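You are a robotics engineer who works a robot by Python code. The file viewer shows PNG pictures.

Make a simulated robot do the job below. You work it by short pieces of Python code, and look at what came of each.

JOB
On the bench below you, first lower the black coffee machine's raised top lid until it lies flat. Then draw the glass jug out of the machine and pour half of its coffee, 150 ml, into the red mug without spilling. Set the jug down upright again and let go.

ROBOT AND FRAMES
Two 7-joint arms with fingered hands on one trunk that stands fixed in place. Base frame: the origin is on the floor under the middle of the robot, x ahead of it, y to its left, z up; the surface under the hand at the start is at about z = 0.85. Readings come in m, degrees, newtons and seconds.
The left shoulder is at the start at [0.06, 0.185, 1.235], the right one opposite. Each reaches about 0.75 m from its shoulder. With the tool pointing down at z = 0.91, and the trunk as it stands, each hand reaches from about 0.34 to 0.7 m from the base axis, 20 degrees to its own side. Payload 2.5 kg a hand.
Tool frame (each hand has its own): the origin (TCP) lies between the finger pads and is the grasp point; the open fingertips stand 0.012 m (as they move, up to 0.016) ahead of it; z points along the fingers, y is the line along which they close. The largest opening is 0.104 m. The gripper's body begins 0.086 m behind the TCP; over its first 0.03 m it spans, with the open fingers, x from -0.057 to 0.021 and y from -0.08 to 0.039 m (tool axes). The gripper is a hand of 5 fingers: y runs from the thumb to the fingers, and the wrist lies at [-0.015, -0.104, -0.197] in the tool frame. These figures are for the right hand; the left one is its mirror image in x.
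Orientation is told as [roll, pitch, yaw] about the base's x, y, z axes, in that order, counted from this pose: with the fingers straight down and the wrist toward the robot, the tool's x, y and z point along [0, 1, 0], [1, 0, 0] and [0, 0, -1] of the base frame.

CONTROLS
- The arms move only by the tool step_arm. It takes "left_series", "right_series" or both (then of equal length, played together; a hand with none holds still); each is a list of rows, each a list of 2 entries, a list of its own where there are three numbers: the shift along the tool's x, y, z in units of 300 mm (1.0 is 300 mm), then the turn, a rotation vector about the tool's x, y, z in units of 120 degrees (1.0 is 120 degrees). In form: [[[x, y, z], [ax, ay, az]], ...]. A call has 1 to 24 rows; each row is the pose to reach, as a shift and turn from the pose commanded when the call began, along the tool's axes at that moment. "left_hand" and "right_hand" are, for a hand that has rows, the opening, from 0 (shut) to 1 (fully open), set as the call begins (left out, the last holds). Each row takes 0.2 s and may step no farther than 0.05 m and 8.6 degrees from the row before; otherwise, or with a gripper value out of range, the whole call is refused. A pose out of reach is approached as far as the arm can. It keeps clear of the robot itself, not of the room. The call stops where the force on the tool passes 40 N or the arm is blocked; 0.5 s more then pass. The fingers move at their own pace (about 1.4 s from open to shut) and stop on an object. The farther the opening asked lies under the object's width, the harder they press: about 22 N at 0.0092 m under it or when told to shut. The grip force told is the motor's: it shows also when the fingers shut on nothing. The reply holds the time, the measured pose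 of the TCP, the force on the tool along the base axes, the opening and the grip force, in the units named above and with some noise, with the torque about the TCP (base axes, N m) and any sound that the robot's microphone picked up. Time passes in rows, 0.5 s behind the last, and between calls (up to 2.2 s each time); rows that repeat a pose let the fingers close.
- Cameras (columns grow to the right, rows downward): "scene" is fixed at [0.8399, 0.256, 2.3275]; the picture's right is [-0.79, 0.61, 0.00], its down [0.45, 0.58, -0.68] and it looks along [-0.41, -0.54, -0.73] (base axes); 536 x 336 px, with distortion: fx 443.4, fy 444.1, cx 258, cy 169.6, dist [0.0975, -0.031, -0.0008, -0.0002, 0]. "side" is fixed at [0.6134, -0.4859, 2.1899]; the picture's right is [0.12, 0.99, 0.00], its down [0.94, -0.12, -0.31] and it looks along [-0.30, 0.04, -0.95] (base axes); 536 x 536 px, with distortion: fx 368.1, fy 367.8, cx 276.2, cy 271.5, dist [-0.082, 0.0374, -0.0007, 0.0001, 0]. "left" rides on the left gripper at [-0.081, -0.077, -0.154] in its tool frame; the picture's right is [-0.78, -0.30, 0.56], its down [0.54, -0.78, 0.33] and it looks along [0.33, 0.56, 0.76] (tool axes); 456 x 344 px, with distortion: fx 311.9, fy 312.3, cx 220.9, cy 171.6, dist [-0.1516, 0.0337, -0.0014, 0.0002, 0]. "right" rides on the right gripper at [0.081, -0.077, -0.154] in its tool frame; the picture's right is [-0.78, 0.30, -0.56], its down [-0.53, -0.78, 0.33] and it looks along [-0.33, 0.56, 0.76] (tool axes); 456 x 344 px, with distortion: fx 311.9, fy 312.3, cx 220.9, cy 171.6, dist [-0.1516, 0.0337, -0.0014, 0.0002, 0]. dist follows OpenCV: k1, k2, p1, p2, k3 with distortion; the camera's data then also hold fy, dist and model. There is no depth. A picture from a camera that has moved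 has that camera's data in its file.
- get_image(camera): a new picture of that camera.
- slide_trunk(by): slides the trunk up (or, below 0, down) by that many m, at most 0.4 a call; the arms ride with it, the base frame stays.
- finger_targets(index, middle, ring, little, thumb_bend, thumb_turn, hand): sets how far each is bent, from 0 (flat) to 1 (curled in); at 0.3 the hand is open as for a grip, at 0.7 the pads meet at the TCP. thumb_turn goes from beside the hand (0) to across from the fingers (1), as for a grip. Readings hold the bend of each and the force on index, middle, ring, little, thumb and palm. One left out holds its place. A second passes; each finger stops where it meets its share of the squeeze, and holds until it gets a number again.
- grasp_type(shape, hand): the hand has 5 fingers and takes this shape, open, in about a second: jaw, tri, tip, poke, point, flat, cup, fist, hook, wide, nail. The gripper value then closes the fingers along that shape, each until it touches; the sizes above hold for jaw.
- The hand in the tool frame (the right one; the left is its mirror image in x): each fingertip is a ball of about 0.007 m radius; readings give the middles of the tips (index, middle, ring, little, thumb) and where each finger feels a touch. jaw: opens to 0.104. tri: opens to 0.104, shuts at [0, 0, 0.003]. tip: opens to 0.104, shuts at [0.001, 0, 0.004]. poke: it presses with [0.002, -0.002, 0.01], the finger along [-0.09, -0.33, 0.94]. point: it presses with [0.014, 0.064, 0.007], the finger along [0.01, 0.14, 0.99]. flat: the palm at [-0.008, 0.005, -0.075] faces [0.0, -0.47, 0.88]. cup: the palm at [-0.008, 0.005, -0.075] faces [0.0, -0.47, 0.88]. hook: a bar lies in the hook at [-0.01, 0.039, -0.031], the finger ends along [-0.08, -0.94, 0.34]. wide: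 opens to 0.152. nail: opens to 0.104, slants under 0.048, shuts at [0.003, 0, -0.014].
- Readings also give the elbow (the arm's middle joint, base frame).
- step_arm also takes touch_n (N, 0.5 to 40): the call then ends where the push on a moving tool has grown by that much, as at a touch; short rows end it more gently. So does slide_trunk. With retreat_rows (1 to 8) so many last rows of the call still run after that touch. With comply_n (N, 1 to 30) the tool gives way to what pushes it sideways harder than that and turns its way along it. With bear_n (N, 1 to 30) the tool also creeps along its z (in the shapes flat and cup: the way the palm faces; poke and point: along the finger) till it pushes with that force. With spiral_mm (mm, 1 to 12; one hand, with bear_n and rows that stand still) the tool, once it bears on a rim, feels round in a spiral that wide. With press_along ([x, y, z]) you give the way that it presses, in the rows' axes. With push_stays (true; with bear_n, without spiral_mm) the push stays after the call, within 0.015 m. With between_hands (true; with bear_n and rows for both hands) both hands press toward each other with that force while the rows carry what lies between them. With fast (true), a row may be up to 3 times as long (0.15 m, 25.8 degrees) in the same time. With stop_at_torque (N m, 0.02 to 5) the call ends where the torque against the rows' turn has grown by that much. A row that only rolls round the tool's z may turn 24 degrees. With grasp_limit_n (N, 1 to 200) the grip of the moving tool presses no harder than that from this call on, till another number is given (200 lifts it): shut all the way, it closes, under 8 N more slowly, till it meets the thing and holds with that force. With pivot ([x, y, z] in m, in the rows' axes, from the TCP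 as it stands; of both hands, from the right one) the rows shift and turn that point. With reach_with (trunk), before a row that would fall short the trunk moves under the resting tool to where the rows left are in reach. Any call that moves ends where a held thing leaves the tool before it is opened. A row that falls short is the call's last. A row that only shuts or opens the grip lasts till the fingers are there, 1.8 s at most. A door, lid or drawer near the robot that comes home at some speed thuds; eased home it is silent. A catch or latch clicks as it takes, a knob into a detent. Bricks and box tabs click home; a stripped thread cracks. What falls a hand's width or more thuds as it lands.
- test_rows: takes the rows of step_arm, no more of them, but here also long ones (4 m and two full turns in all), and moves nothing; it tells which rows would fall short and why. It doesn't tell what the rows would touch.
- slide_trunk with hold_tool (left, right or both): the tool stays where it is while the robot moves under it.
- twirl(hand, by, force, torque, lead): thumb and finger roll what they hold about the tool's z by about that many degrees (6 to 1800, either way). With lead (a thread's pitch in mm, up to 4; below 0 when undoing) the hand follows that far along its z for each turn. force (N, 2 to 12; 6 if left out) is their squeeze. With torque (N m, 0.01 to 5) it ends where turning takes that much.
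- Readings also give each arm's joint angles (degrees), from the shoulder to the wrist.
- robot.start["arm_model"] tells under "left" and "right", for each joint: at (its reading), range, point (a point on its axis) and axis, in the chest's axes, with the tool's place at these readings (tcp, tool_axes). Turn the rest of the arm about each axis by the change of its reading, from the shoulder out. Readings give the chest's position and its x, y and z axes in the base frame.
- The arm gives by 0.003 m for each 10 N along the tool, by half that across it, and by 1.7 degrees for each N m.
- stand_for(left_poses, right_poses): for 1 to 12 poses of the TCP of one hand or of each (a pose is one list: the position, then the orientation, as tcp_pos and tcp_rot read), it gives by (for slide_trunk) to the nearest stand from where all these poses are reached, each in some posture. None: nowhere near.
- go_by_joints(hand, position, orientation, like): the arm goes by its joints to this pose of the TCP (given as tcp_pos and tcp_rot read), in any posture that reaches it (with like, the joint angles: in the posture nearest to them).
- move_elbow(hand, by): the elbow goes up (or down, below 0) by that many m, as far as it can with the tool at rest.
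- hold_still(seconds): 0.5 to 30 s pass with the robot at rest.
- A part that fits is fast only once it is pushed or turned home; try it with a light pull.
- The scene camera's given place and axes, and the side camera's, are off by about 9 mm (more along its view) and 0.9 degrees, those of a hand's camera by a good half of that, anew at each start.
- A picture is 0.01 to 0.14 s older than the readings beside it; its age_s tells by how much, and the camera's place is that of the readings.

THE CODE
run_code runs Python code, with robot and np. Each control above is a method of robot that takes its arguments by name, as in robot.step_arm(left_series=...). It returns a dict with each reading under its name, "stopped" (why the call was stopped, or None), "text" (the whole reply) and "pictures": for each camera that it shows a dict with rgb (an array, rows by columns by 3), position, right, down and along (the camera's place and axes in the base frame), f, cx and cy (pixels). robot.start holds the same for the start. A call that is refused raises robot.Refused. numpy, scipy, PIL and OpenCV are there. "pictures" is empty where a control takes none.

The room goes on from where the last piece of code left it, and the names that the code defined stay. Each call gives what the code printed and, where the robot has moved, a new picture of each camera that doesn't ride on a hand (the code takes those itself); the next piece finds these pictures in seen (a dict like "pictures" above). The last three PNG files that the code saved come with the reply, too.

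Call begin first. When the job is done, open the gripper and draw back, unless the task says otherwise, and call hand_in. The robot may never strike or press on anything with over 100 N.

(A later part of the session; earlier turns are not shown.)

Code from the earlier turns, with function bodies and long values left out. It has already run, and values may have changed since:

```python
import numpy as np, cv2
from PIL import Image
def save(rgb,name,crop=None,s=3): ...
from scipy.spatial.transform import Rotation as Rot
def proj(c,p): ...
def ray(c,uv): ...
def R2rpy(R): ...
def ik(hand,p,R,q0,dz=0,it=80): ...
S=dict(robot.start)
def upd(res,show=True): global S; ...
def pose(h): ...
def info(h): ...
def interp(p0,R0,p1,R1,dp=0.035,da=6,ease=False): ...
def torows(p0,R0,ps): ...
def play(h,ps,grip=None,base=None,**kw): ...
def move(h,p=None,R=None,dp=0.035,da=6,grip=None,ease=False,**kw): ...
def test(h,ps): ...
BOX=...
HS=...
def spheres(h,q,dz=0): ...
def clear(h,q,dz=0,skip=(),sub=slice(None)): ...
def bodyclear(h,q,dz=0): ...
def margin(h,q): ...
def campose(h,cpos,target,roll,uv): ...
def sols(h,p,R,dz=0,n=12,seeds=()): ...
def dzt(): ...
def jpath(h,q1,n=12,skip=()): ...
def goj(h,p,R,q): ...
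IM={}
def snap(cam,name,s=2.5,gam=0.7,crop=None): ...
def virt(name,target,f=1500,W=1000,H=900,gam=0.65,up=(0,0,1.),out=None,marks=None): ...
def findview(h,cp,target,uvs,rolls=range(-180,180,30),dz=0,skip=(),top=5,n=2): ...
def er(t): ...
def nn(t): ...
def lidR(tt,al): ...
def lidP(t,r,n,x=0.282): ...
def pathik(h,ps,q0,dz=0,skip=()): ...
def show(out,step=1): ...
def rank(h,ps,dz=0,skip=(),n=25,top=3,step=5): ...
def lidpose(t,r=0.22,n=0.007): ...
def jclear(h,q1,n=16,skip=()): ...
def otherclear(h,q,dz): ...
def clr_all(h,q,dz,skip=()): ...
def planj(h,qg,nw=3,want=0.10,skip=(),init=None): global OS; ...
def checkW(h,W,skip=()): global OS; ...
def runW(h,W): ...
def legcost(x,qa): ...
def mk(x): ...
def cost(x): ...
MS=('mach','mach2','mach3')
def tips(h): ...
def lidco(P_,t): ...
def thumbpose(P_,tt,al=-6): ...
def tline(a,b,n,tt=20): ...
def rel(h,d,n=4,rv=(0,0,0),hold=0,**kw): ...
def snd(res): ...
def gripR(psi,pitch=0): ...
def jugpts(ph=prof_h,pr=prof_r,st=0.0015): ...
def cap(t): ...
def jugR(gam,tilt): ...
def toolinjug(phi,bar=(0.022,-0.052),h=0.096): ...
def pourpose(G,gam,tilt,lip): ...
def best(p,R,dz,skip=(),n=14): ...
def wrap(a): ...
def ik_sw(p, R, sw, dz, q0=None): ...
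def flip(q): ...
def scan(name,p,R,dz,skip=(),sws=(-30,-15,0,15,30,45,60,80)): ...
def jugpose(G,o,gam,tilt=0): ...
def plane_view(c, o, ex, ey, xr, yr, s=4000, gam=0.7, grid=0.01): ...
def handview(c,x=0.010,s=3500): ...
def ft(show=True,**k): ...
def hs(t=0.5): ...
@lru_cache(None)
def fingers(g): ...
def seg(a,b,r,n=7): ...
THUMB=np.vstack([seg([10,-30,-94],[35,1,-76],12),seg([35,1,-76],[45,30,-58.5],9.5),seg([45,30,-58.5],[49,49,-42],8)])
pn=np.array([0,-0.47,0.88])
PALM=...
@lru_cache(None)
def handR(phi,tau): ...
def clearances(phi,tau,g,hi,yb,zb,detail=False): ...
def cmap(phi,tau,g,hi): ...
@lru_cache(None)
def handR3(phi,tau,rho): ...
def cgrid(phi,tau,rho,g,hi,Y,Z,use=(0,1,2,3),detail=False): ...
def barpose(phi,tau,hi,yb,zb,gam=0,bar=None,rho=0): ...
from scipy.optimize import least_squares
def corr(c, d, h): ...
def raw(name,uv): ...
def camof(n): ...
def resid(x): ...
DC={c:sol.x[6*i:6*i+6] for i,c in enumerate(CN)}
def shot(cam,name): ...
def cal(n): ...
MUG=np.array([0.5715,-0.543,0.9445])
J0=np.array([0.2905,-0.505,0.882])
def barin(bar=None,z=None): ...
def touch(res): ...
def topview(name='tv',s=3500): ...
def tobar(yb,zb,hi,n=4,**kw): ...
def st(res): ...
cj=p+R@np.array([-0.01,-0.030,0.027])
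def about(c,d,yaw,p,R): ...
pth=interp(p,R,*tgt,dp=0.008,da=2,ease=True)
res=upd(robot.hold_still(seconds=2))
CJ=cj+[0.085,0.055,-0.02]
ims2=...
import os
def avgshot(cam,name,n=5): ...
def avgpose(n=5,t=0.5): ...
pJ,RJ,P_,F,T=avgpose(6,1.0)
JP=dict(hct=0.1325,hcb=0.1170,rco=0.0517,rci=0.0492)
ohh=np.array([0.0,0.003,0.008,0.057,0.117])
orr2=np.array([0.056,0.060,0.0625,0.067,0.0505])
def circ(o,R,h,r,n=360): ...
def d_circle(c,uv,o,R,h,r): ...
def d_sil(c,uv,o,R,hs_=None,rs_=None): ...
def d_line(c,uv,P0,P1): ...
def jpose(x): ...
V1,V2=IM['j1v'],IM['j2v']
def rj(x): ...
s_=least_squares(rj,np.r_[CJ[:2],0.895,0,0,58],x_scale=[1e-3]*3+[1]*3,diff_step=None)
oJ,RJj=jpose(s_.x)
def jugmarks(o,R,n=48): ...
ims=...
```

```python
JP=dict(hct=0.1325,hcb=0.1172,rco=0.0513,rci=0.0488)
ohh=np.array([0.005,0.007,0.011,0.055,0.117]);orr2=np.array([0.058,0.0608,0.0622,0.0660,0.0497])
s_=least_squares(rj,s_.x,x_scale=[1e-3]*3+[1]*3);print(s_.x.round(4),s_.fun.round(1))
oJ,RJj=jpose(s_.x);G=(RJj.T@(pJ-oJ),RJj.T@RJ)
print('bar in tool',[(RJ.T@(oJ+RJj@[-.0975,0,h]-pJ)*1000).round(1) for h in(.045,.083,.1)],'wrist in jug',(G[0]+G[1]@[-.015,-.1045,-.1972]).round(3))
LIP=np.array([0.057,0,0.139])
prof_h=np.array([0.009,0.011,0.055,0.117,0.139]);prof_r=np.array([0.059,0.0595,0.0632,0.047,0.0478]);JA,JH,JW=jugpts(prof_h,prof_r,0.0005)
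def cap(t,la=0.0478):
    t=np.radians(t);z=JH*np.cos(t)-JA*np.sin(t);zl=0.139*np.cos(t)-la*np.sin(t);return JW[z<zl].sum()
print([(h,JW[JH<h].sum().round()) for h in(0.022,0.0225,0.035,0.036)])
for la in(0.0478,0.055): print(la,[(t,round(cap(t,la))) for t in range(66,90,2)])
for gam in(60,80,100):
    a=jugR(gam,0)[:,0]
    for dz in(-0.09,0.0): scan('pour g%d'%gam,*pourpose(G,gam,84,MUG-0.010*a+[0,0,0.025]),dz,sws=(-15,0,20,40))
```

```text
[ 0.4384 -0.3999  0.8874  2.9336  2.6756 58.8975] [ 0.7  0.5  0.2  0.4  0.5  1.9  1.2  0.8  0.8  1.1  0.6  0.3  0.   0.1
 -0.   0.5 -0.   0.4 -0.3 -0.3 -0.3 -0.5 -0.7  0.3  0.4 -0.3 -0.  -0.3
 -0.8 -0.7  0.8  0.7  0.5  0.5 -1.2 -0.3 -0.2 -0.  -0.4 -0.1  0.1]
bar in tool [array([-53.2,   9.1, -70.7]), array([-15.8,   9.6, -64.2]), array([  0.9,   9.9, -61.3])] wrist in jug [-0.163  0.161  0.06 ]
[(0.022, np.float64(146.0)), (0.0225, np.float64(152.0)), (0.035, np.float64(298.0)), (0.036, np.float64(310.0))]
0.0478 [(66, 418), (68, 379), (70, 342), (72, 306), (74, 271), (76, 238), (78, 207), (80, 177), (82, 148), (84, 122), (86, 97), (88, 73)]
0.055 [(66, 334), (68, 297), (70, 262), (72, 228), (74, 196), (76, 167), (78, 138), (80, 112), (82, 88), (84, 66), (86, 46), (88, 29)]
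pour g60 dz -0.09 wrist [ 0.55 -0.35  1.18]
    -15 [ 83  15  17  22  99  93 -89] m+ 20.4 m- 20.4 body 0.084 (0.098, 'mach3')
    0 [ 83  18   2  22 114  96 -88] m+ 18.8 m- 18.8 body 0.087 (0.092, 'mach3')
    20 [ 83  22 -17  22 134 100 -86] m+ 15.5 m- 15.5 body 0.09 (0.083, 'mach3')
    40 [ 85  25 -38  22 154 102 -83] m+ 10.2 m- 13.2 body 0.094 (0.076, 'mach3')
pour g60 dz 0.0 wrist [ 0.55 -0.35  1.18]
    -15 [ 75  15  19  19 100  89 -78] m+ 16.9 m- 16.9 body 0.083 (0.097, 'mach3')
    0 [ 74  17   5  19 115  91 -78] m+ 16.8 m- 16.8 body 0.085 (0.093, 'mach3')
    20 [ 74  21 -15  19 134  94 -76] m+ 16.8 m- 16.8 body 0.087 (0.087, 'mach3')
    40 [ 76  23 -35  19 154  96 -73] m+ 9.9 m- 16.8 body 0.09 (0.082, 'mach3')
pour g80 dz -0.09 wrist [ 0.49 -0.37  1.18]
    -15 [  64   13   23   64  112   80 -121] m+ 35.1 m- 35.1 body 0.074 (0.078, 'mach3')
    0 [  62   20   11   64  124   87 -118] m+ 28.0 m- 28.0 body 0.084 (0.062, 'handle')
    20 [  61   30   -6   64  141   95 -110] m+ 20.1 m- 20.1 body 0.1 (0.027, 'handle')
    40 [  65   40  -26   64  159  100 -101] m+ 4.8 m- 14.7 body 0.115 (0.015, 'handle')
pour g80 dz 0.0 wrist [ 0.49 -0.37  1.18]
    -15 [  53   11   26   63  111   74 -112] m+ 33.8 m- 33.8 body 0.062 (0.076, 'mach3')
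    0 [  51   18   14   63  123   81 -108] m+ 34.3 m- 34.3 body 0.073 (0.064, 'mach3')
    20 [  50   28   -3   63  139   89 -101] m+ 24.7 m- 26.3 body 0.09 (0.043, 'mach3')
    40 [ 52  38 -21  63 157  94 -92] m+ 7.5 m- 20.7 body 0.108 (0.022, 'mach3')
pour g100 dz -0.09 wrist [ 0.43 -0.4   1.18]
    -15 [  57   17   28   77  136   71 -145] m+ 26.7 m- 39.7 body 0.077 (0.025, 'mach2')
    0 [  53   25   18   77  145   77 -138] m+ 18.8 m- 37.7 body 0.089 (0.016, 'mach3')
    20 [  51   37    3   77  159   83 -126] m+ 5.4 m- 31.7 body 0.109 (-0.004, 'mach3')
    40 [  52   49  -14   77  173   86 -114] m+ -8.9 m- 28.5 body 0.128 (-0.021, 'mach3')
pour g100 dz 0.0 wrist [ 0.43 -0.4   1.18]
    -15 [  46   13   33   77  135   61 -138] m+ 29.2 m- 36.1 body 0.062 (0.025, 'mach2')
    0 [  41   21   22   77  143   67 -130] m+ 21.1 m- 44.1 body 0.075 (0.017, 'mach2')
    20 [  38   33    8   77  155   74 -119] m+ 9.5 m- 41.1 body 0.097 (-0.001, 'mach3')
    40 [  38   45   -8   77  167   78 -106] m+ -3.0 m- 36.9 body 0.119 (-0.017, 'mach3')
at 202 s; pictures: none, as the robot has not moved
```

```python
HSP=np.vstack(list(fingers(0.0))+[THUMB,PALM,PALM+np.r_[-pn*14,0]])/1000
HSP=np.vstack([HSP,HS[[0,1,14,15]]])
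JS=np.vstack([circ(np.zeros(3),np.eye(3),h,np.interp(h,[.005,.011,.055,.117,.118,.139],[.059,.0622,.066,.05,.0515,.0505]),36) for h in np.linspace(.005,.139,15)]+[LIP[None]])
def d_machine(Pw):
    x,y,z=Pw.T;qx=np.abs(x-0.290)-(0.089-0.06);qy=y-(-0.426-0.06)
    d2=np.hypot(np.maximum(qx,0),np.maximum(qy,0))-0.06
    head=np.hypot(np.maximum(d2,0),np.maximum(0,np.maximum(1.05-z,z-1.167)));base=np.hypot(np.maximum(d2,0),np.maximum(0,z-0.888))
    col=np.hypot(np.maximum(np.abs(x-.29)-.089,0),np.maximum(y+0.59,0))
    return np.minimum(np.minimum(head,base),col)
hd=np.array([-0.975,0.22,0])
def d_mug(Pw):
    q=Pw-MUG;d=np.hypot(np.maximum(np.hypot(q[:,0],q[:,1])-0.0415,0),np.maximum(q[:,2],0))
    a=q@hd;b=q@np.cross([0,0,1],hd);dh=np.sqrt(np.maximum(np.abs(a-.06)-.021,0)**2+np.maximum(np.abs(b)-.009,0)**2+np.maximum(q[:,2]+.008,0)**2)
    return np.minimum(d,dh)
def jclr(p,R):
    Rj=R@G[1].T;o=p-Rj@G[0];J=o+JS@Rj.T;H=p+HSP[:,:3]@R.T
    return np.round([d_machine(J).min(),(d_machine(H)-HSP[:,3]).min(),d_mug(J).min(),J[:,2].min()-0.85],3)
for gam in(60,66,72):
    a=jugR(gam,0)[:,0]
    for t,hh in[(55,.05),(62,.04),(68,.03),(76,.022),(84,.018)]:
        p,R=pourpose(G,gam,t,MUG-0.008*a+[0,0,hh]);w=p+R@[-.015,-.1045,-.1972];print(gam,t,jclr(p,R),np.linalg.norm(w-[.062,-.185,1.145]).round(3))
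Fs=[]
for i in range(4):
    upd(robot.hold_still(seconds=20));Fs.append(S['right_wrist_force']+S['right_ft_torque'])
print(np.array(Fs));st(S)
```

```text
60 55 [0.044 0.029 0.003 0.066] 0.434
60 62 [0.039 0.037 0.004 0.07 ] 0.451
60 68 [0.038 0.046 0.005 0.072] 0.468
60 76 [0.037 0.062 0.007 0.081] 0.494
60 84 [0.04  0.081 0.013 0.094] 0.522
66 55 [0.039 0.015 0.002 0.066] 0.414
66 62 [0.034 0.025 0.001 0.07 ] 0.431
66 68 [0.033 0.036 0.004 0.072] 0.449
66 76 [0.032 0.054 0.006 0.081] 0.475
66 84 [0.037 0.075 0.012 0.094] 0.503
72 55 [0.036 0.005 0.    0.066] 0.397
72 62 [0.031 0.017 0.    0.07 ] 0.414
72 68 [0.029 0.029 0.003 0.072] 0.432
72 76 [0.029 0.048 0.005 0.081] 0.458
72 84 [0.035 0.07  0.011 0.094] 0.486
[[-0.5  -0.8  -7.4  -0.06  0.27  0.01]
 [ 0.1   0.6  -7.5  -0.01  0.21 -0.01]
 [ 0.    0.2  -5.6  -0.07  0.21 -0.02]
 [ 0.3   0.   -6.7  -0.06  0.18 -0.01]]
  w 0.001 gf 21.7 ff [13.2, 5.6, 9.4, 7.9, 0.5, 11.1] F [0.3, 0.0, -6.7] T [-0.06, 0.18, -0.01] [[8, -6, -64], [-10, -6, -67], [-27, -6, -70], [-44, -1, -61], [40, 52, -43]] ['right_touch: [[0.0074, -0.001, -0.0612], [-0.0108, -0.0014, -0.0655], [-0.0281, 0.015, -0.0637], [-0.0477, 0.0153, -0.072], [0.0219, 0.005, -0.0647]]']
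at 282 s; pictures: scene, side
```

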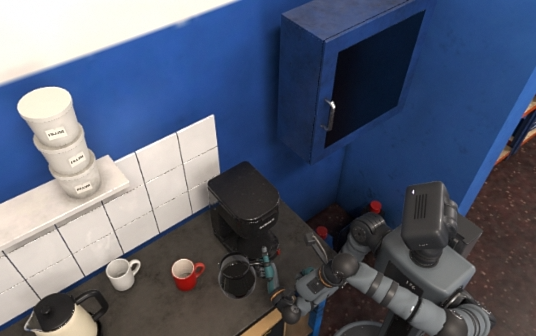

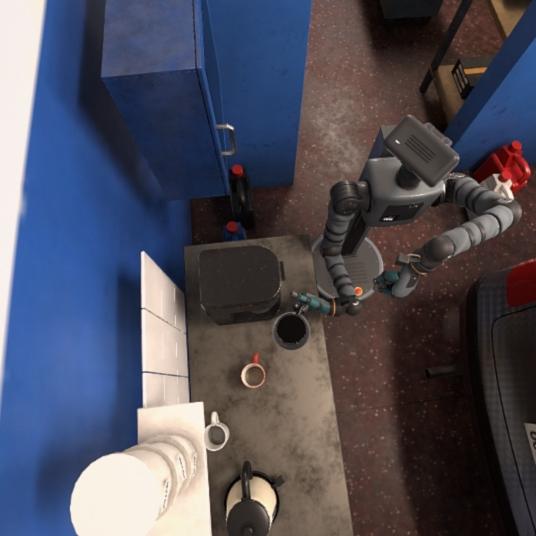

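```python
def jugnow():
    p,R=pose('right');Rj=R@G[1].T;o=p-Rj@G[0]
    return dict(o=o.round(4),lip=(o+Rj@LIP).round(4),tilt=round(np.degrees(np.arccos(Rj[2,2])),2),gam=round(np.degrees(np.arctan2(Rj[1,1],Rj[0,1]))*1,1),roll=round(np.degrees(np.arcsin(Rj[2,1])),2))
del BOX['handle']
REF=(np.array([0.49,-0.385,0.93]),66)
tgt=jugpose(G,*REF)
pth=interp(*pose('right'),*tgt,dp=0.008,da=1.5,ease=True);print(len(pth),test('right',pth[::2]),np.min([jclr(*a) for a in pth],0))
res=play('right',pth);info('right');st(res);print(jugnow())
OS=spheres('right',S['right_joint angles'],dzt())
def findview2(cp,target,uvs,top=4):
    out=[]
    for uv in uvs:
        for roll in range(-180,180,20):
            p,R=campose('left',np.array(cp),target,roll,uv)
            q,e,_=ik('left',p,R,S['left_joint angles'],dzt(),60)
            if e<1e-3:
                d,b,oc=clr_all('left',q,dzt());out.append((min(margin('left',q)/12,(b+.01)/.04,d/.04,oc/.07,1)-np.abs(q-S['left_joint angles']).max()/900,uv,roll,p,R,q,d,b,oc))
    out.sort(key=lambda a:-a[0])
    for a in out[:top]: print(round(a[0],2),a[1],a[2],a[3].round(3),a[5].round(),margin('left',a[5]),np.round(a[6:],3))
    return out
for cp in([0.55,0.02,1.06],[0.57,0.05,1.08],[0.53,-0.02,1.12]):
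    print(cp);findview2(cp,[0.51,-0.42,0.98],[(320,150),(360,170)])
```

```text
14 every row is in reach
right fingertips at the last pose, as now bent (base frame): [[0.409, -0.333, 1.035], [0.409, -0.332, 1.016], [0.409, -0.333, 0.998], [0.413, -0.345, 0.984], [0.374, -0.381, 1.071]] [0.029 0.033 0.06  0.039]
right t 285.5 p [0.4457, -0.3877, 1.039] rot [99.9, -0.7, -140.7] F [0.0, -0.5, -6.9] T [-0.03, 0.21, 0.02] w 0.001 gf 22.1 
  q [19.0, 6.3, -8.8, 98.2, -91.7, -94.1, 158.6] elb [0.1688, -0.212, 0.8982] chest [0.0051, -0.0023, 1.1444] ff [13.4, 5.6, 11.1, 7.1, 0.5, 12.2] bend [1.0, 1.0, 1.0, 0.94, 0.81, 0.13]
  w 0.001 gf 22.1 ff [13.4, 5.6, 11.1, 7.1, 0.5, 12.2] F [0.0, -0.5, -6.9] T [-0.03, 0.21, 0.02] [[8, -6, -64], [-10, -6, -67], [-27, -5, -71], [-44, -1, -61], [40, 52, -43]] ['right_touch: [[0.0069, -0.0017, -0.0611], [-0.0109, -0.0009, -0.0657], [-0.028, 0.0139, -0.0644], [-0.0477, 0.0151, -0.0724], [0.022, 0.0061, -0.0645]]']
{'o': array([ 0.489 , -0.3867,  0.9297]), 'lip': array([ 0.5408, -0.4098,  1.0688]), 'tilt': np.float64(0.13), 'gam': np.float64(66.1), 'roll': np.float64(0.04)}
[0.55, 0.02, 1.06]
0.41 (360, 170) -80 [ 0.515 -0.129  0.947] [  64.   13.  -74.   51.  -40.   45. -157.] 15.4 [0.129 0.061 0.034]
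0.27 (320, 150) 140 [ 0.518 -0.163  1.101] [  99.   10. -106.   55.    2.   58.  -14.] 32.9 [0.232 0.066 0.025]
0.24 (320, 150) -80 [ 0.5   -0.137  0.964] [  62.   11.  -71.   48.  -36.   52. -161.] 10.8 [0.122 0.056 0.023]
0.24 (320, 150) -120 [ 0.466 -0.14   1.002] [  72.   24.  -87.   77.  -31.   36. -110.] 46.5 [0.137 0.083 0.022]
[0.57, 0.05, 1.08]
0.92 (360, 170) -80 [ 0.53  -0.094  0.963] [  69.   15.  -77.   45.  -36.   53. -159.] 12.9 [0.167 0.067 0.069]
0.79 (360, 170) -120 [ 0.481 -0.095  0.995] [  81.   27.  -94.   73.  -31.   44. -109.] 50.2 [0.155 0.092 0.059]
0.76 (360, 170) -100 [ 0.503 -0.093  0.975] [  73.   23.  -86.   63.  -34.   46. -133.] 39.3 [0.173 0.083 0.058]
0.75 (320, 150) -100 [ 0.494 -0.103  0.995] [  70.   21.  -81.   61.  -30.   50. -137.] 35.4 [0.166 0.079 0.058]
[0.53, -0.02, 1.12]
0.34 (360, 170) -60 [ 0.533 -0.152  0.983] [  72.   10.  -77.   52.  -48.   41. -162.] 9.5 [0.138 0.062 0.029]
0.13 (320, 150) -100 [ 0.467 -0.166  1.015] [  80.   20.  -91.   78.  -43.   30. -112.] 42.8 [0.133 0.08  0.013]
0.12 (320, 150) -60 [ 0.512 -0.16   0.993] [  71.    7.  -74.   48.  -43.   48. -168.] 4.1 [0.132 0.057 0.014]
0.05 (320, 150) 140 [ 0.505 -0.208  1.131] [ 109.    1. -108.   52.   -2.   55.    1.] 24.2 [0.203 0.048 0.011]
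at 286 s; pictures: scene, side
```

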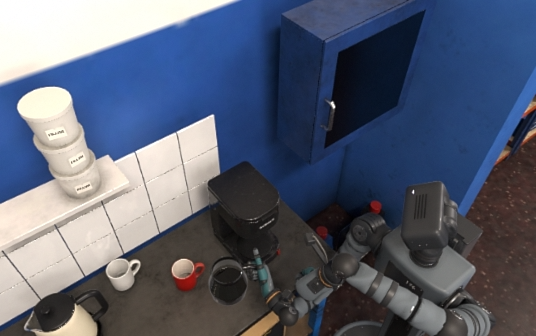

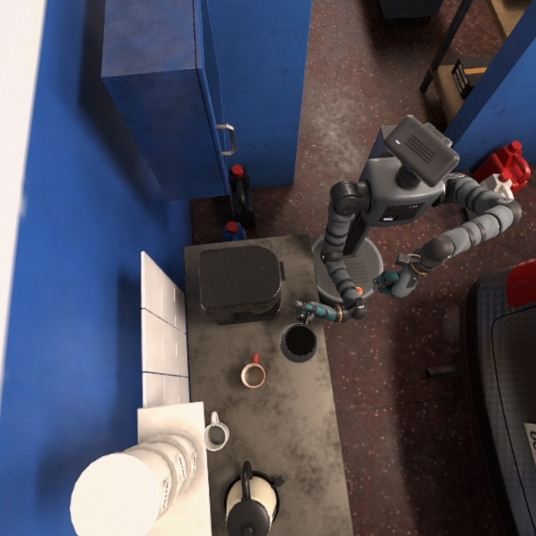

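```python
pL,RL=campose('left',np.array([0.57,0.055,1.08]),[0.51,-0.42,0.98],-100,(360,170))
p0,R0_=pose('left');w1=(p0+[0.02,0.12,0.02],R0_);w2=(np.array([0.48,-0.02,1.10]),Rot.from_matrix([R0_,RL]).mean([.4,.6]).as_matrix())
pth=interp(p0,R0_,*w1)+interp(*w1,*w2)+interp(*w2,pL,RL)
o=pathik('left',pth,S['left_joint angles'],dzt())
for a in o[::2]+o[-1:]: print(a[0].round(),round(a[1],4),np.round(clr_all('left',a[0],dzt()),3))
print(test('left',[w1,w2,(pL,RL)]))
```

```text
[ 136.    8.  -99.   75.  -47.   76. -100.] 0.0 [0.247 0.038 0.062]
[ 137.   18.  -99.   79.  -47.   79. -105.] 0.0 [0.199 0.058 0.113]
[ 132.   25. -100.   82.  -47.   77. -108.] 0.0 [0.162 0.075 0.137]
[ 122.   31. -101.   82.  -46.   68. -111.] 0.0 [0.14  0.089 0.141]
[ 111.   34. -100.   79.  -42.   62. -116.] 0.0 [0.128 0.099 0.136]
[ 100.   33.  -98.   75.  -37.   55. -122.] 0.0 [0.129 0.102 0.119]
[  88.   30.  -96.   72.  -33.   48. -127.] 0.0 [0.143 0.098 0.094]
[  76.   24.  -91.   63.  -28.   46. -136.] 0.0 [0.17  0.085 0.062]
[  76.   24.  -91.   63.  -28.   46. -136.] 0.0 [0.17  0.085 0.062]
every row is in reach
left fingertips at the last pose, as now bent (base frame): [[0.528, -0.037, 0.98], [0.515, -0.033, 0.97], [0.506, -0.024, 0.961], [0.5, -0.016, 0.952], [0.536, -0.083, 0.976]]
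at 286 s; pictures: scene, side
```

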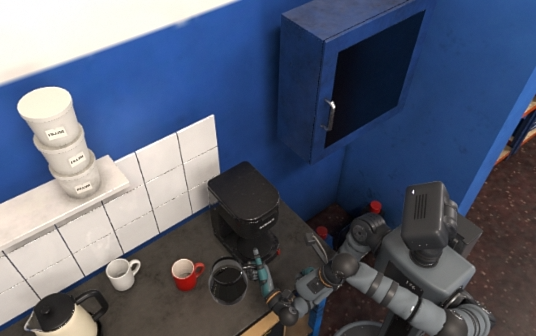

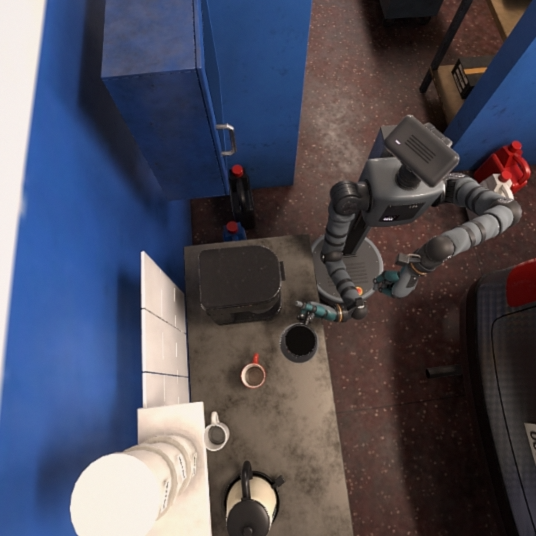

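```python
play('left',pth);info('left');hs(2);print(jugnow())
def jugside(name,out,s=6000):
    c=IM[name];o=np.array(POSE[name]['o']);d=o[:2]-c['position'][:2];d/=np.linalg.norm(d)
    im,f=plane_view(c,o,[d[1],-d[0],0],[0,0,1],(-0.08,0.08),(-0.03,0.16),s,gam=.7);save(im,out,None,1);return im
POSE={}
avgshot('left','base',8);POSE['base']=jugnow();jugside('base','a.png')
save(IM['base']['rgb'],'b.png',None,2.2)
FB=[]
for i in range(60):
    upd(robot.hold_still(seconds=0.5));FB.append(S['right_wrist_force']+S['right_ft_torque'])
FB=np.array(FB);print(FB.mean(0).round(3),FB.std(0).round(3),np.corrcoef(FB[:-1,2],FB[1:,2])[0,1])
```

```text
left t 289.7 p [0.5019, -0.0876, 0.9761] rot [-94.7, 43.9, -27.9] F [0.1, 0.3, -0.1] T [-0.01, -0.03, 0.01] w 0.0961 gf 0.0 
  q [75.1, 25.3, -89.9, 66.0, -29.6, 44.3, -134.5] elb [0.3034, 0.2833, 1.0826] chest [0.0048, -0.0001, 1.1468] ff [0.0, 0.0, 0.0, 0.1, 0.1, 0.1] bend [1.0, 1.0, 1.0, 1.0, 0.86, 0.84]
hold [1.0, 1.0, 1.0, 0.94, 0.81, 0.13] [[8, -6, -64], [-10, -6, -69], [-27, -5, -71], [-44, -3, -62], [40, 53, -44]] [13.8, 5.7, 10.9, 7.4, 0.6, 12.6]
{'o': array([ 0.4891, -0.3863,  0.9296]), 'lip': array([ 0.5409, -0.4094,  1.0687]), 'tilt': np.float64(0.13), 'gam': np.float64(66.1), 'roll': np.float64(0.04)}
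[-6.50e-02  1.30e-01 -6.83e+00 -4.90e-02  2.32e-01 -1.00e-03] [0.424 0.41  0.55  0.02  0.02  0.02 ] 0.052812009661066056
at 322 s; pictures: scene, side, a.png, b.png
```

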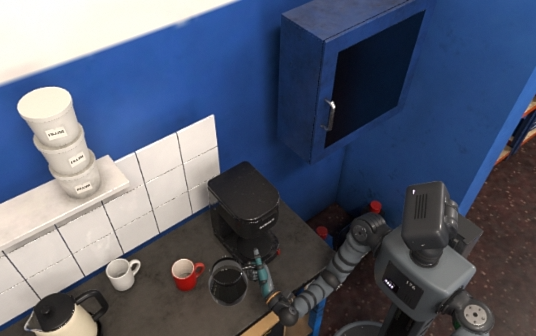

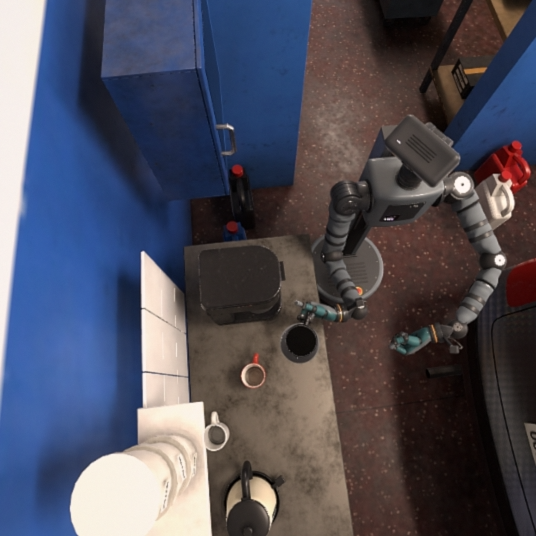

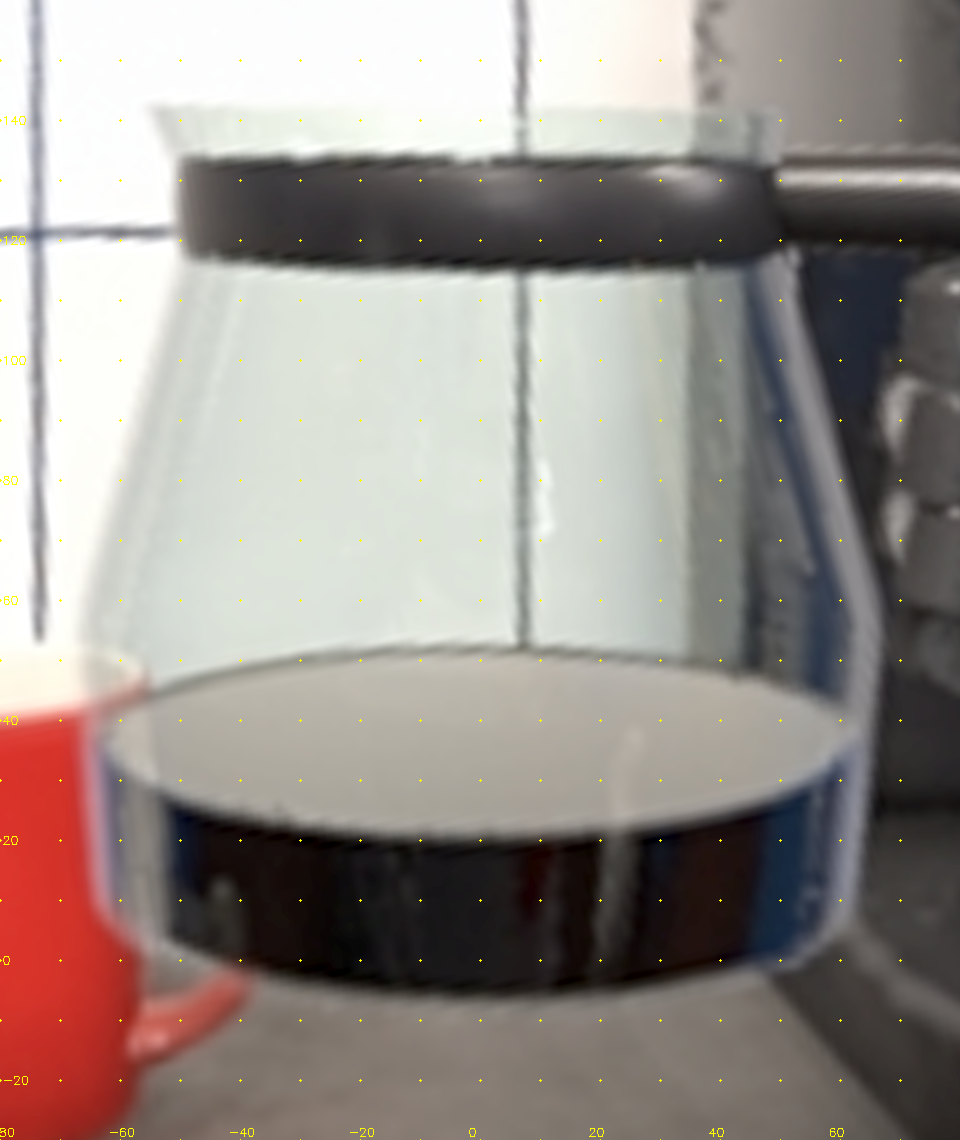

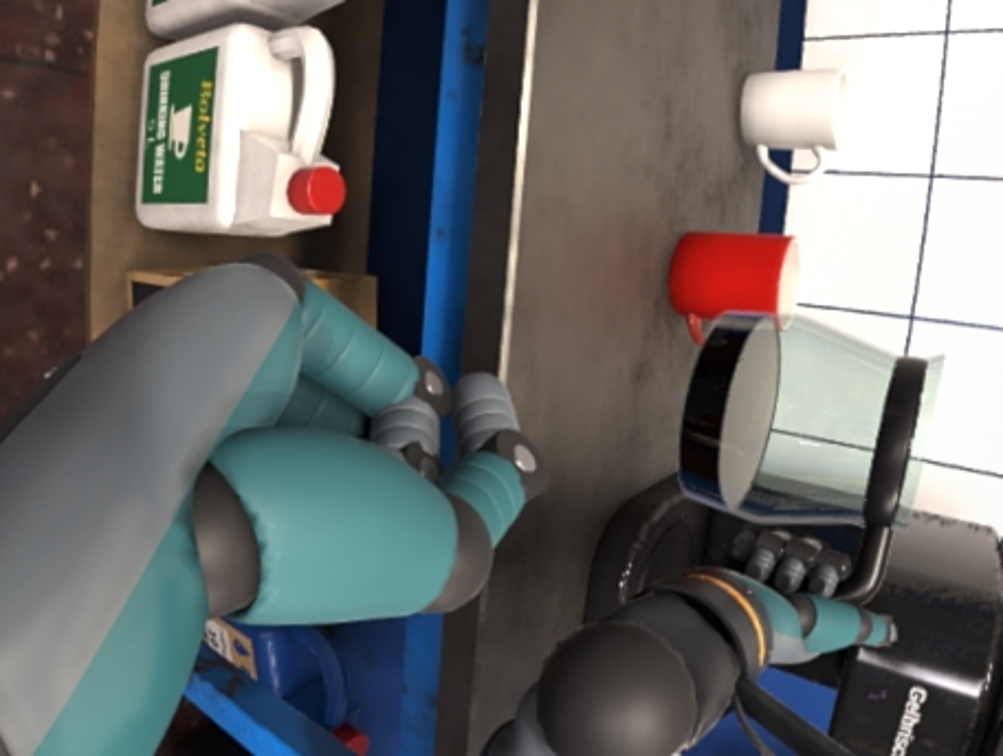

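```python
for i in range(100):
    upd(robot.hold_still(seconds=0.5));FB=np.vstack([FB,S['right_wrist_force']+S['right_ft_torque']])
print(FB.mean(0).round(3),FB[:60,2].mean(),FB[60:,2].mean())
from scipy.interpolate import PchipInterpolator
GAM=66;av=jugR(GAM,0)[:,0];lip0=REF[0]+jugR(GAM,0)@LIP;LP=MUG-0.008*av
KT=[0,25,45,55,62,68,76,84,90]
KL=[lip0,[0.555,-0.45,1.065],[0.562,-0.515,1.035],LP+[0,0,.064],LP+[0,0,.052],LP+[0,0,.041],LP+[0,0,.030],LP+[0,0,.023],LP+[0,0,.020]]
lipf=PchipInterpolator(KT,np.array(KL,float))
OFF=np.zeros(3)
def ppose(t): return pourpose(G,GAM,t,lipf(t)+OFF*min(1,t/55))
OS=spheres('left',S['left_joint angles'],dzt())
ts=np.arange(0,88,5.);o=pathik('right',[ppose(t) for t in ts],S['right_joint angles'],dzt(),('mug',)+MS)
for t,a in zip(ts,o): print(t,jclr(*ppose(t)),a[0].round(),round(a[1],4),clear('right',a[0],dzt(),(),slice(len(HS),None))[:2],np.round(clr_all('right',a[0],dzt())[1:],3))
print(test('right',[ppose(t) for t in ts[1:]]))
```

```text
[ 0.029  0.063 -6.738 -0.049  0.229  0.   ] -6.829999999999999 -6.683000000000001
0.0 [0.087 0.055 0.07  0.085] [ 20.   6.  -9.  96. -91. -94. 160.] 0.0001 (0.031, 'bench') [0.021 0.059]
5.0 [0.083 0.052 0.069 0.085] [ 21.   6.  -8.  99. -89. -93. 151.] 0.0 (0.032, 'bench') [0.021 0.059]
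10.0 [0.077 0.048 0.068 0.086] [ 22.   6.  -6. 102. -87. -93. 143.] 0.0 (0.034, 'bench') [0.021 0.064]
15.0 [0.069 0.044 0.065 0.088] [ 24.   6.  -5. 103. -85. -92. 135.] 0.0 (0.036, 'bench') [0.022 0.073]
20.0 [0.061 0.041 0.062 0.09 ] [ 27.   6.  -3. 104. -82. -92. 127.] 0.0 (0.039, 'bench') [0.024 0.086]
25.0 [0.053 0.039 0.059 0.093] [ 30.   7.  -1. 104. -80. -92. 119.] 0.0 (0.042, 'bench') [0.028 0.102]
30.0 [0.045 0.034 0.052 0.094] [ 33.   8.   2. 103. -77. -92. 112.] 0.0 (0.046, 'bench') [0.033 0.12 ]
35.0 [0.038 0.025 0.043 0.093] [ 36.   9.   4. 101. -74. -92. 107.] 0.0 (0.05, 'bench') [0.04  0.137]
40.0 [0.033 0.016 0.033 0.091] [ 38.  11.   6.  98. -71. -92. 102.] 0.0 (0.055, 'bench') [0.047 0.153]
45.0 [0.029 0.012 0.025 0.089] [ 41.  12.   8.  94. -68. -91.  97.] 0.0 (0.063, 'bench') [0.053 0.166]
50.0 [0.029 0.011 0.016 0.084] [ 44.  14.  10.  89. -66. -91.  94.] 0.0 (0.071, 'bench') [0.06  0.178]
55.0 [0.029 0.015 0.012 0.08 ] [ 47.  15.  10.  84. -65. -91.  91.] 0.0 (0.081, 'bench') [0.064 0.185]
60.0 [0.028 0.022 0.012 0.081] [ 50.  16.  10.  80. -65. -92.  87.] 0.0 (0.087, 'mach3') [0.068 0.185]
65.0 [0.027 0.03  0.011 0.082] [ 54.  16.   9.  74. -65. -93.  84.] 0.0 (0.087, 'mach3') [0.071 0.185]
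70.0 [0.027 0.04  0.011 0.085] [ 57.  17.   9.  68. -65. -94.  82.] 0.0 (0.086, 'mach3') [0.075 0.187]
75.0 [0.029 0.052 0.013 0.088] [ 62.  17.   8.  60. -65. -94.  81.] 0.0 (0.085, 'mach3') [0.078 0.189]
80.0 [0.033 0.064 0.015 0.094] [ 67.  17.   8.  51. -66. -94.  80.] 0.0001 (0.085, 'mach3') [0.082 0.191]
85.0 [0.037 0.077 0.018 0.101] [ 74.  18.   7.  38. -66. -93.  81.] 0.0002 (0.086, 'mach3') [0.086 0.197]
every row is in reach
right fingertips at the last pose, as now bent (base frame): [[0.529, -0.506, 1.115], [0.512, -0.497, 1.115], [0.496, -0.491, 1.113], [0.48, -0.493, 1.101], [0.536, -0.573, 1.132]]
at 373 s; pictures: scene, side
```

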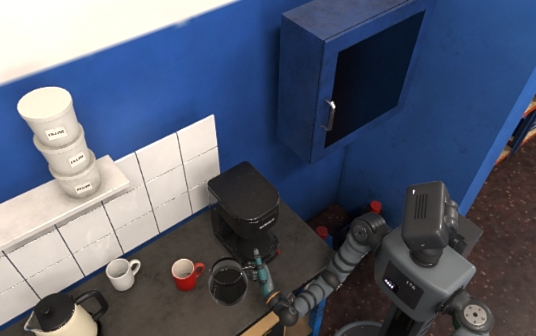

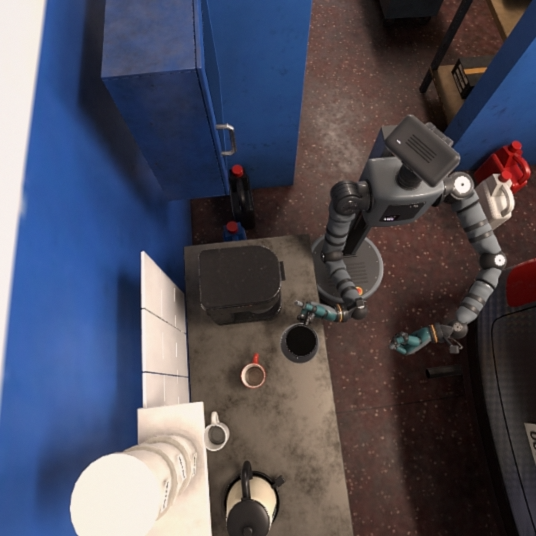

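```python
KL=[lip0,[0.558,-0.44,1.066],[0.572,-0.49,1.042],LP+[0.005,0.014,.067],LP+[0,0,.052],LP+[0,0,.041],LP+[0,0,.030],LP+[0,0,.023],LP+[0,0,.020]]
lipf=PchipInterpolator(KT,np.array(KL,float))
print(np.min([jclr(*ppose(t)) for t in np.arange(0,88,2.)],0))
TC=0.0
def tiltto(t1,n,hold=0,**kw):
    global TC
    ts=TC+(t1-TC)*(1-np.cos(np.pi*np.arange(1,n+1)/n))/2
    ps=[ppose(t) for t in ts];ps+=[ps[-1]]*hold
    res=play('right',ps,base=ppose(TC),**kw);TC=t1;print('TC',TC,jugnow(),S['right_finger forces'],S['right_wrist_force'],[l for l in res['text'].split('\n') if 'sound' in l.lower() or 'hear' in l.lower()]);return res
def look(out='a.png',marks=True,n=2):
    p,R=pose('right');Rj=R@G[1].T;o=p-Rj@G[0];mk_=np.vstack([jugmarks(o,Rj,24),circ(MUG,np.eye(3),0,.04,24)]) if marks else None
    avgshot('left','pl',n);shot('side','sdp');shot('scene','scp');shot('right','pr');ims=[]
    virt('pl',[0.52,-0.51,1.0],2200,1000,800,out='tmp',marks=mk_,gam=.8);a=np.array(Image.open('tmp.png'))
    virt('sdp',MUG+[-.02,0,0],2800,400,400,up=(-1,0,0),out='tmp',marks=mk_,gam=.8);b=np.array(Image.open('tmp.png'))
    virt('scp',MUG+[-.01,0,0],3600,400,400,out='tmp',gam=.8);c=np.array(Image.open('tmp.png'));os.remove('tmp.png')
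    save(np.hstack([a,np.vstack([b,c])]),out,None,1)
res=tiltto(45,24);hs(1.5);info('right');look()
```

```text
[0.027 0.023 0.01  0.082]
TC 45 {'o': array([ 0.4446, -0.4349,  0.9828]), 'lip': array([ 0.5705, -0.4917,  1.042 ]), 'tilt': np.float64(44.5), 'gam': np.float64(65.6), 'roll': np.float64(-0.1)} [14.2, 5.8, 10.9, 6.8, 0.4, 8.5] [-0.1, -0.1, -6.8] []
hold [1.0, 1.0, 1.0, 0.94, 0.81, 0.13] [[8, -6, -64], [-10, -6, -69], [-27, -5, -71], [-44, -3, -62], [40, 52, -44]] [14.2, 5.8, 11.0, 6.9, 0.3, 8.4]
right t 380.7 p [0.4818, -0.4713, 1.0881] rot [58.4, -19.1, -133.6] F [0.2, 0.2, -7.5] T [-0.14, 0.06, 0.01] w 0.0009 gf 22.3 
  q [42.6, 12.7, 2.5, 95.5, -69.2, -97.0, 97.3] elb [0.2519, -0.245, 0.9624] chest [0.0061, -0.0024, 1.1452] ff [14.2, 5.8, 11.0, 6.9, 0.3, 8.4] bend [1.0, 1.0, 1.0, 0.94, 0.81, 0.13]
at 381 s; pictures: scene, side, a.png
```

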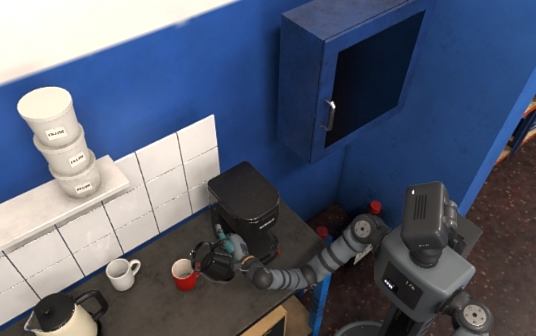

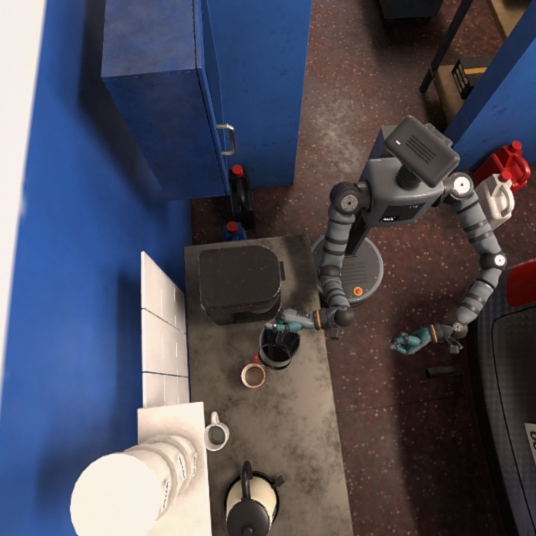

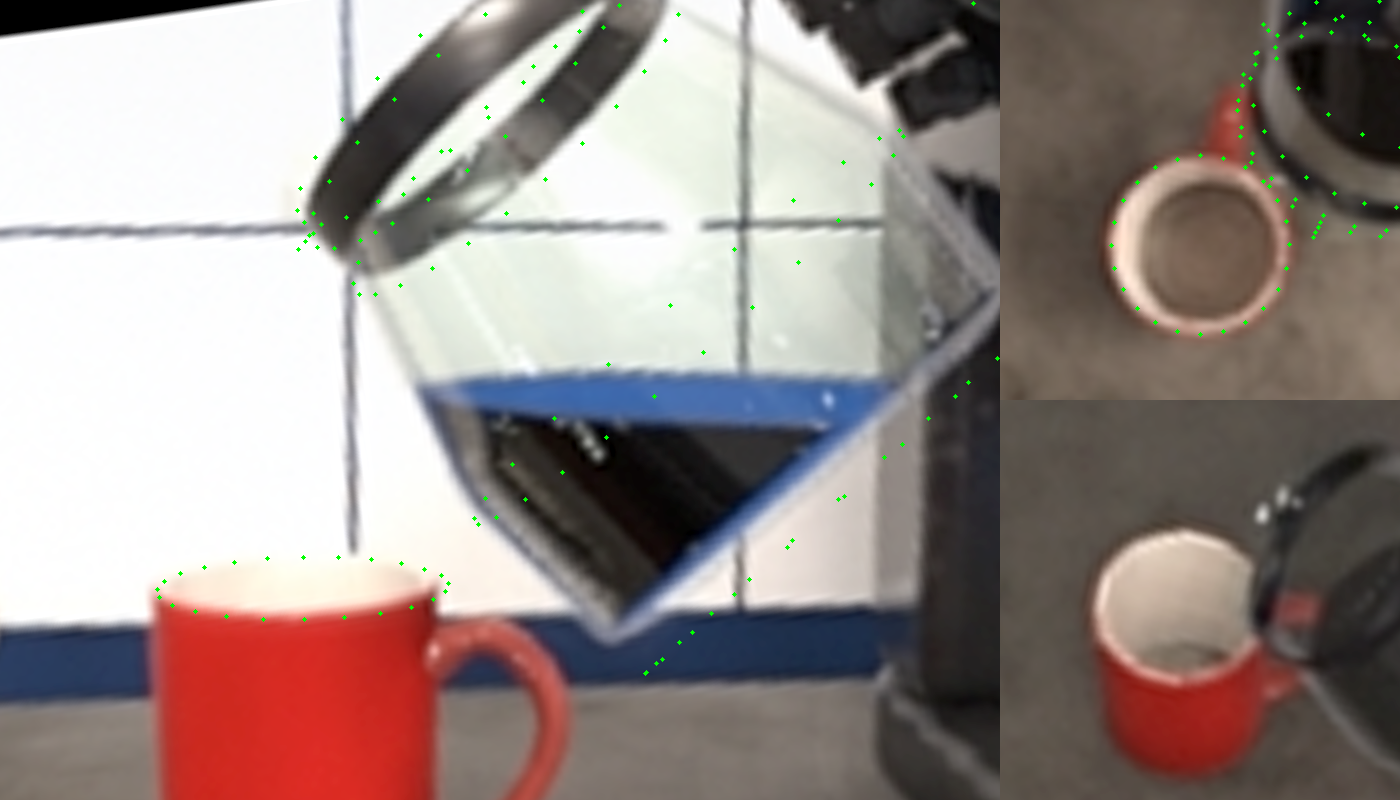

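```python
avgshot('right','pr',3)
def g8(a,gm=.6): return np.clip((a/255.)**gm*255,0,255).astype(np.uint8)
save(np.hstack([g8(IM['j2']['rgb'])[90:,:330],g8(IM['pr']['rgb'])[90:,:330]]),'a.png',None,2.5)
p,R=pose('right');Rj=R@G[1].T;o=p-Rj@G[0];CC=o+Rj@[0,0,.08]
avgshot('left','pl',4);avgshot('side','sdp',4)
virt('pl',CC,2600,1000,1000,gam=.8);virt('sdp',CC,5000,900,900,up=(-1,0,0),gam=.6)
```

```text
at 381 s; pictures: a.png, plv.png, sdpv.png
```

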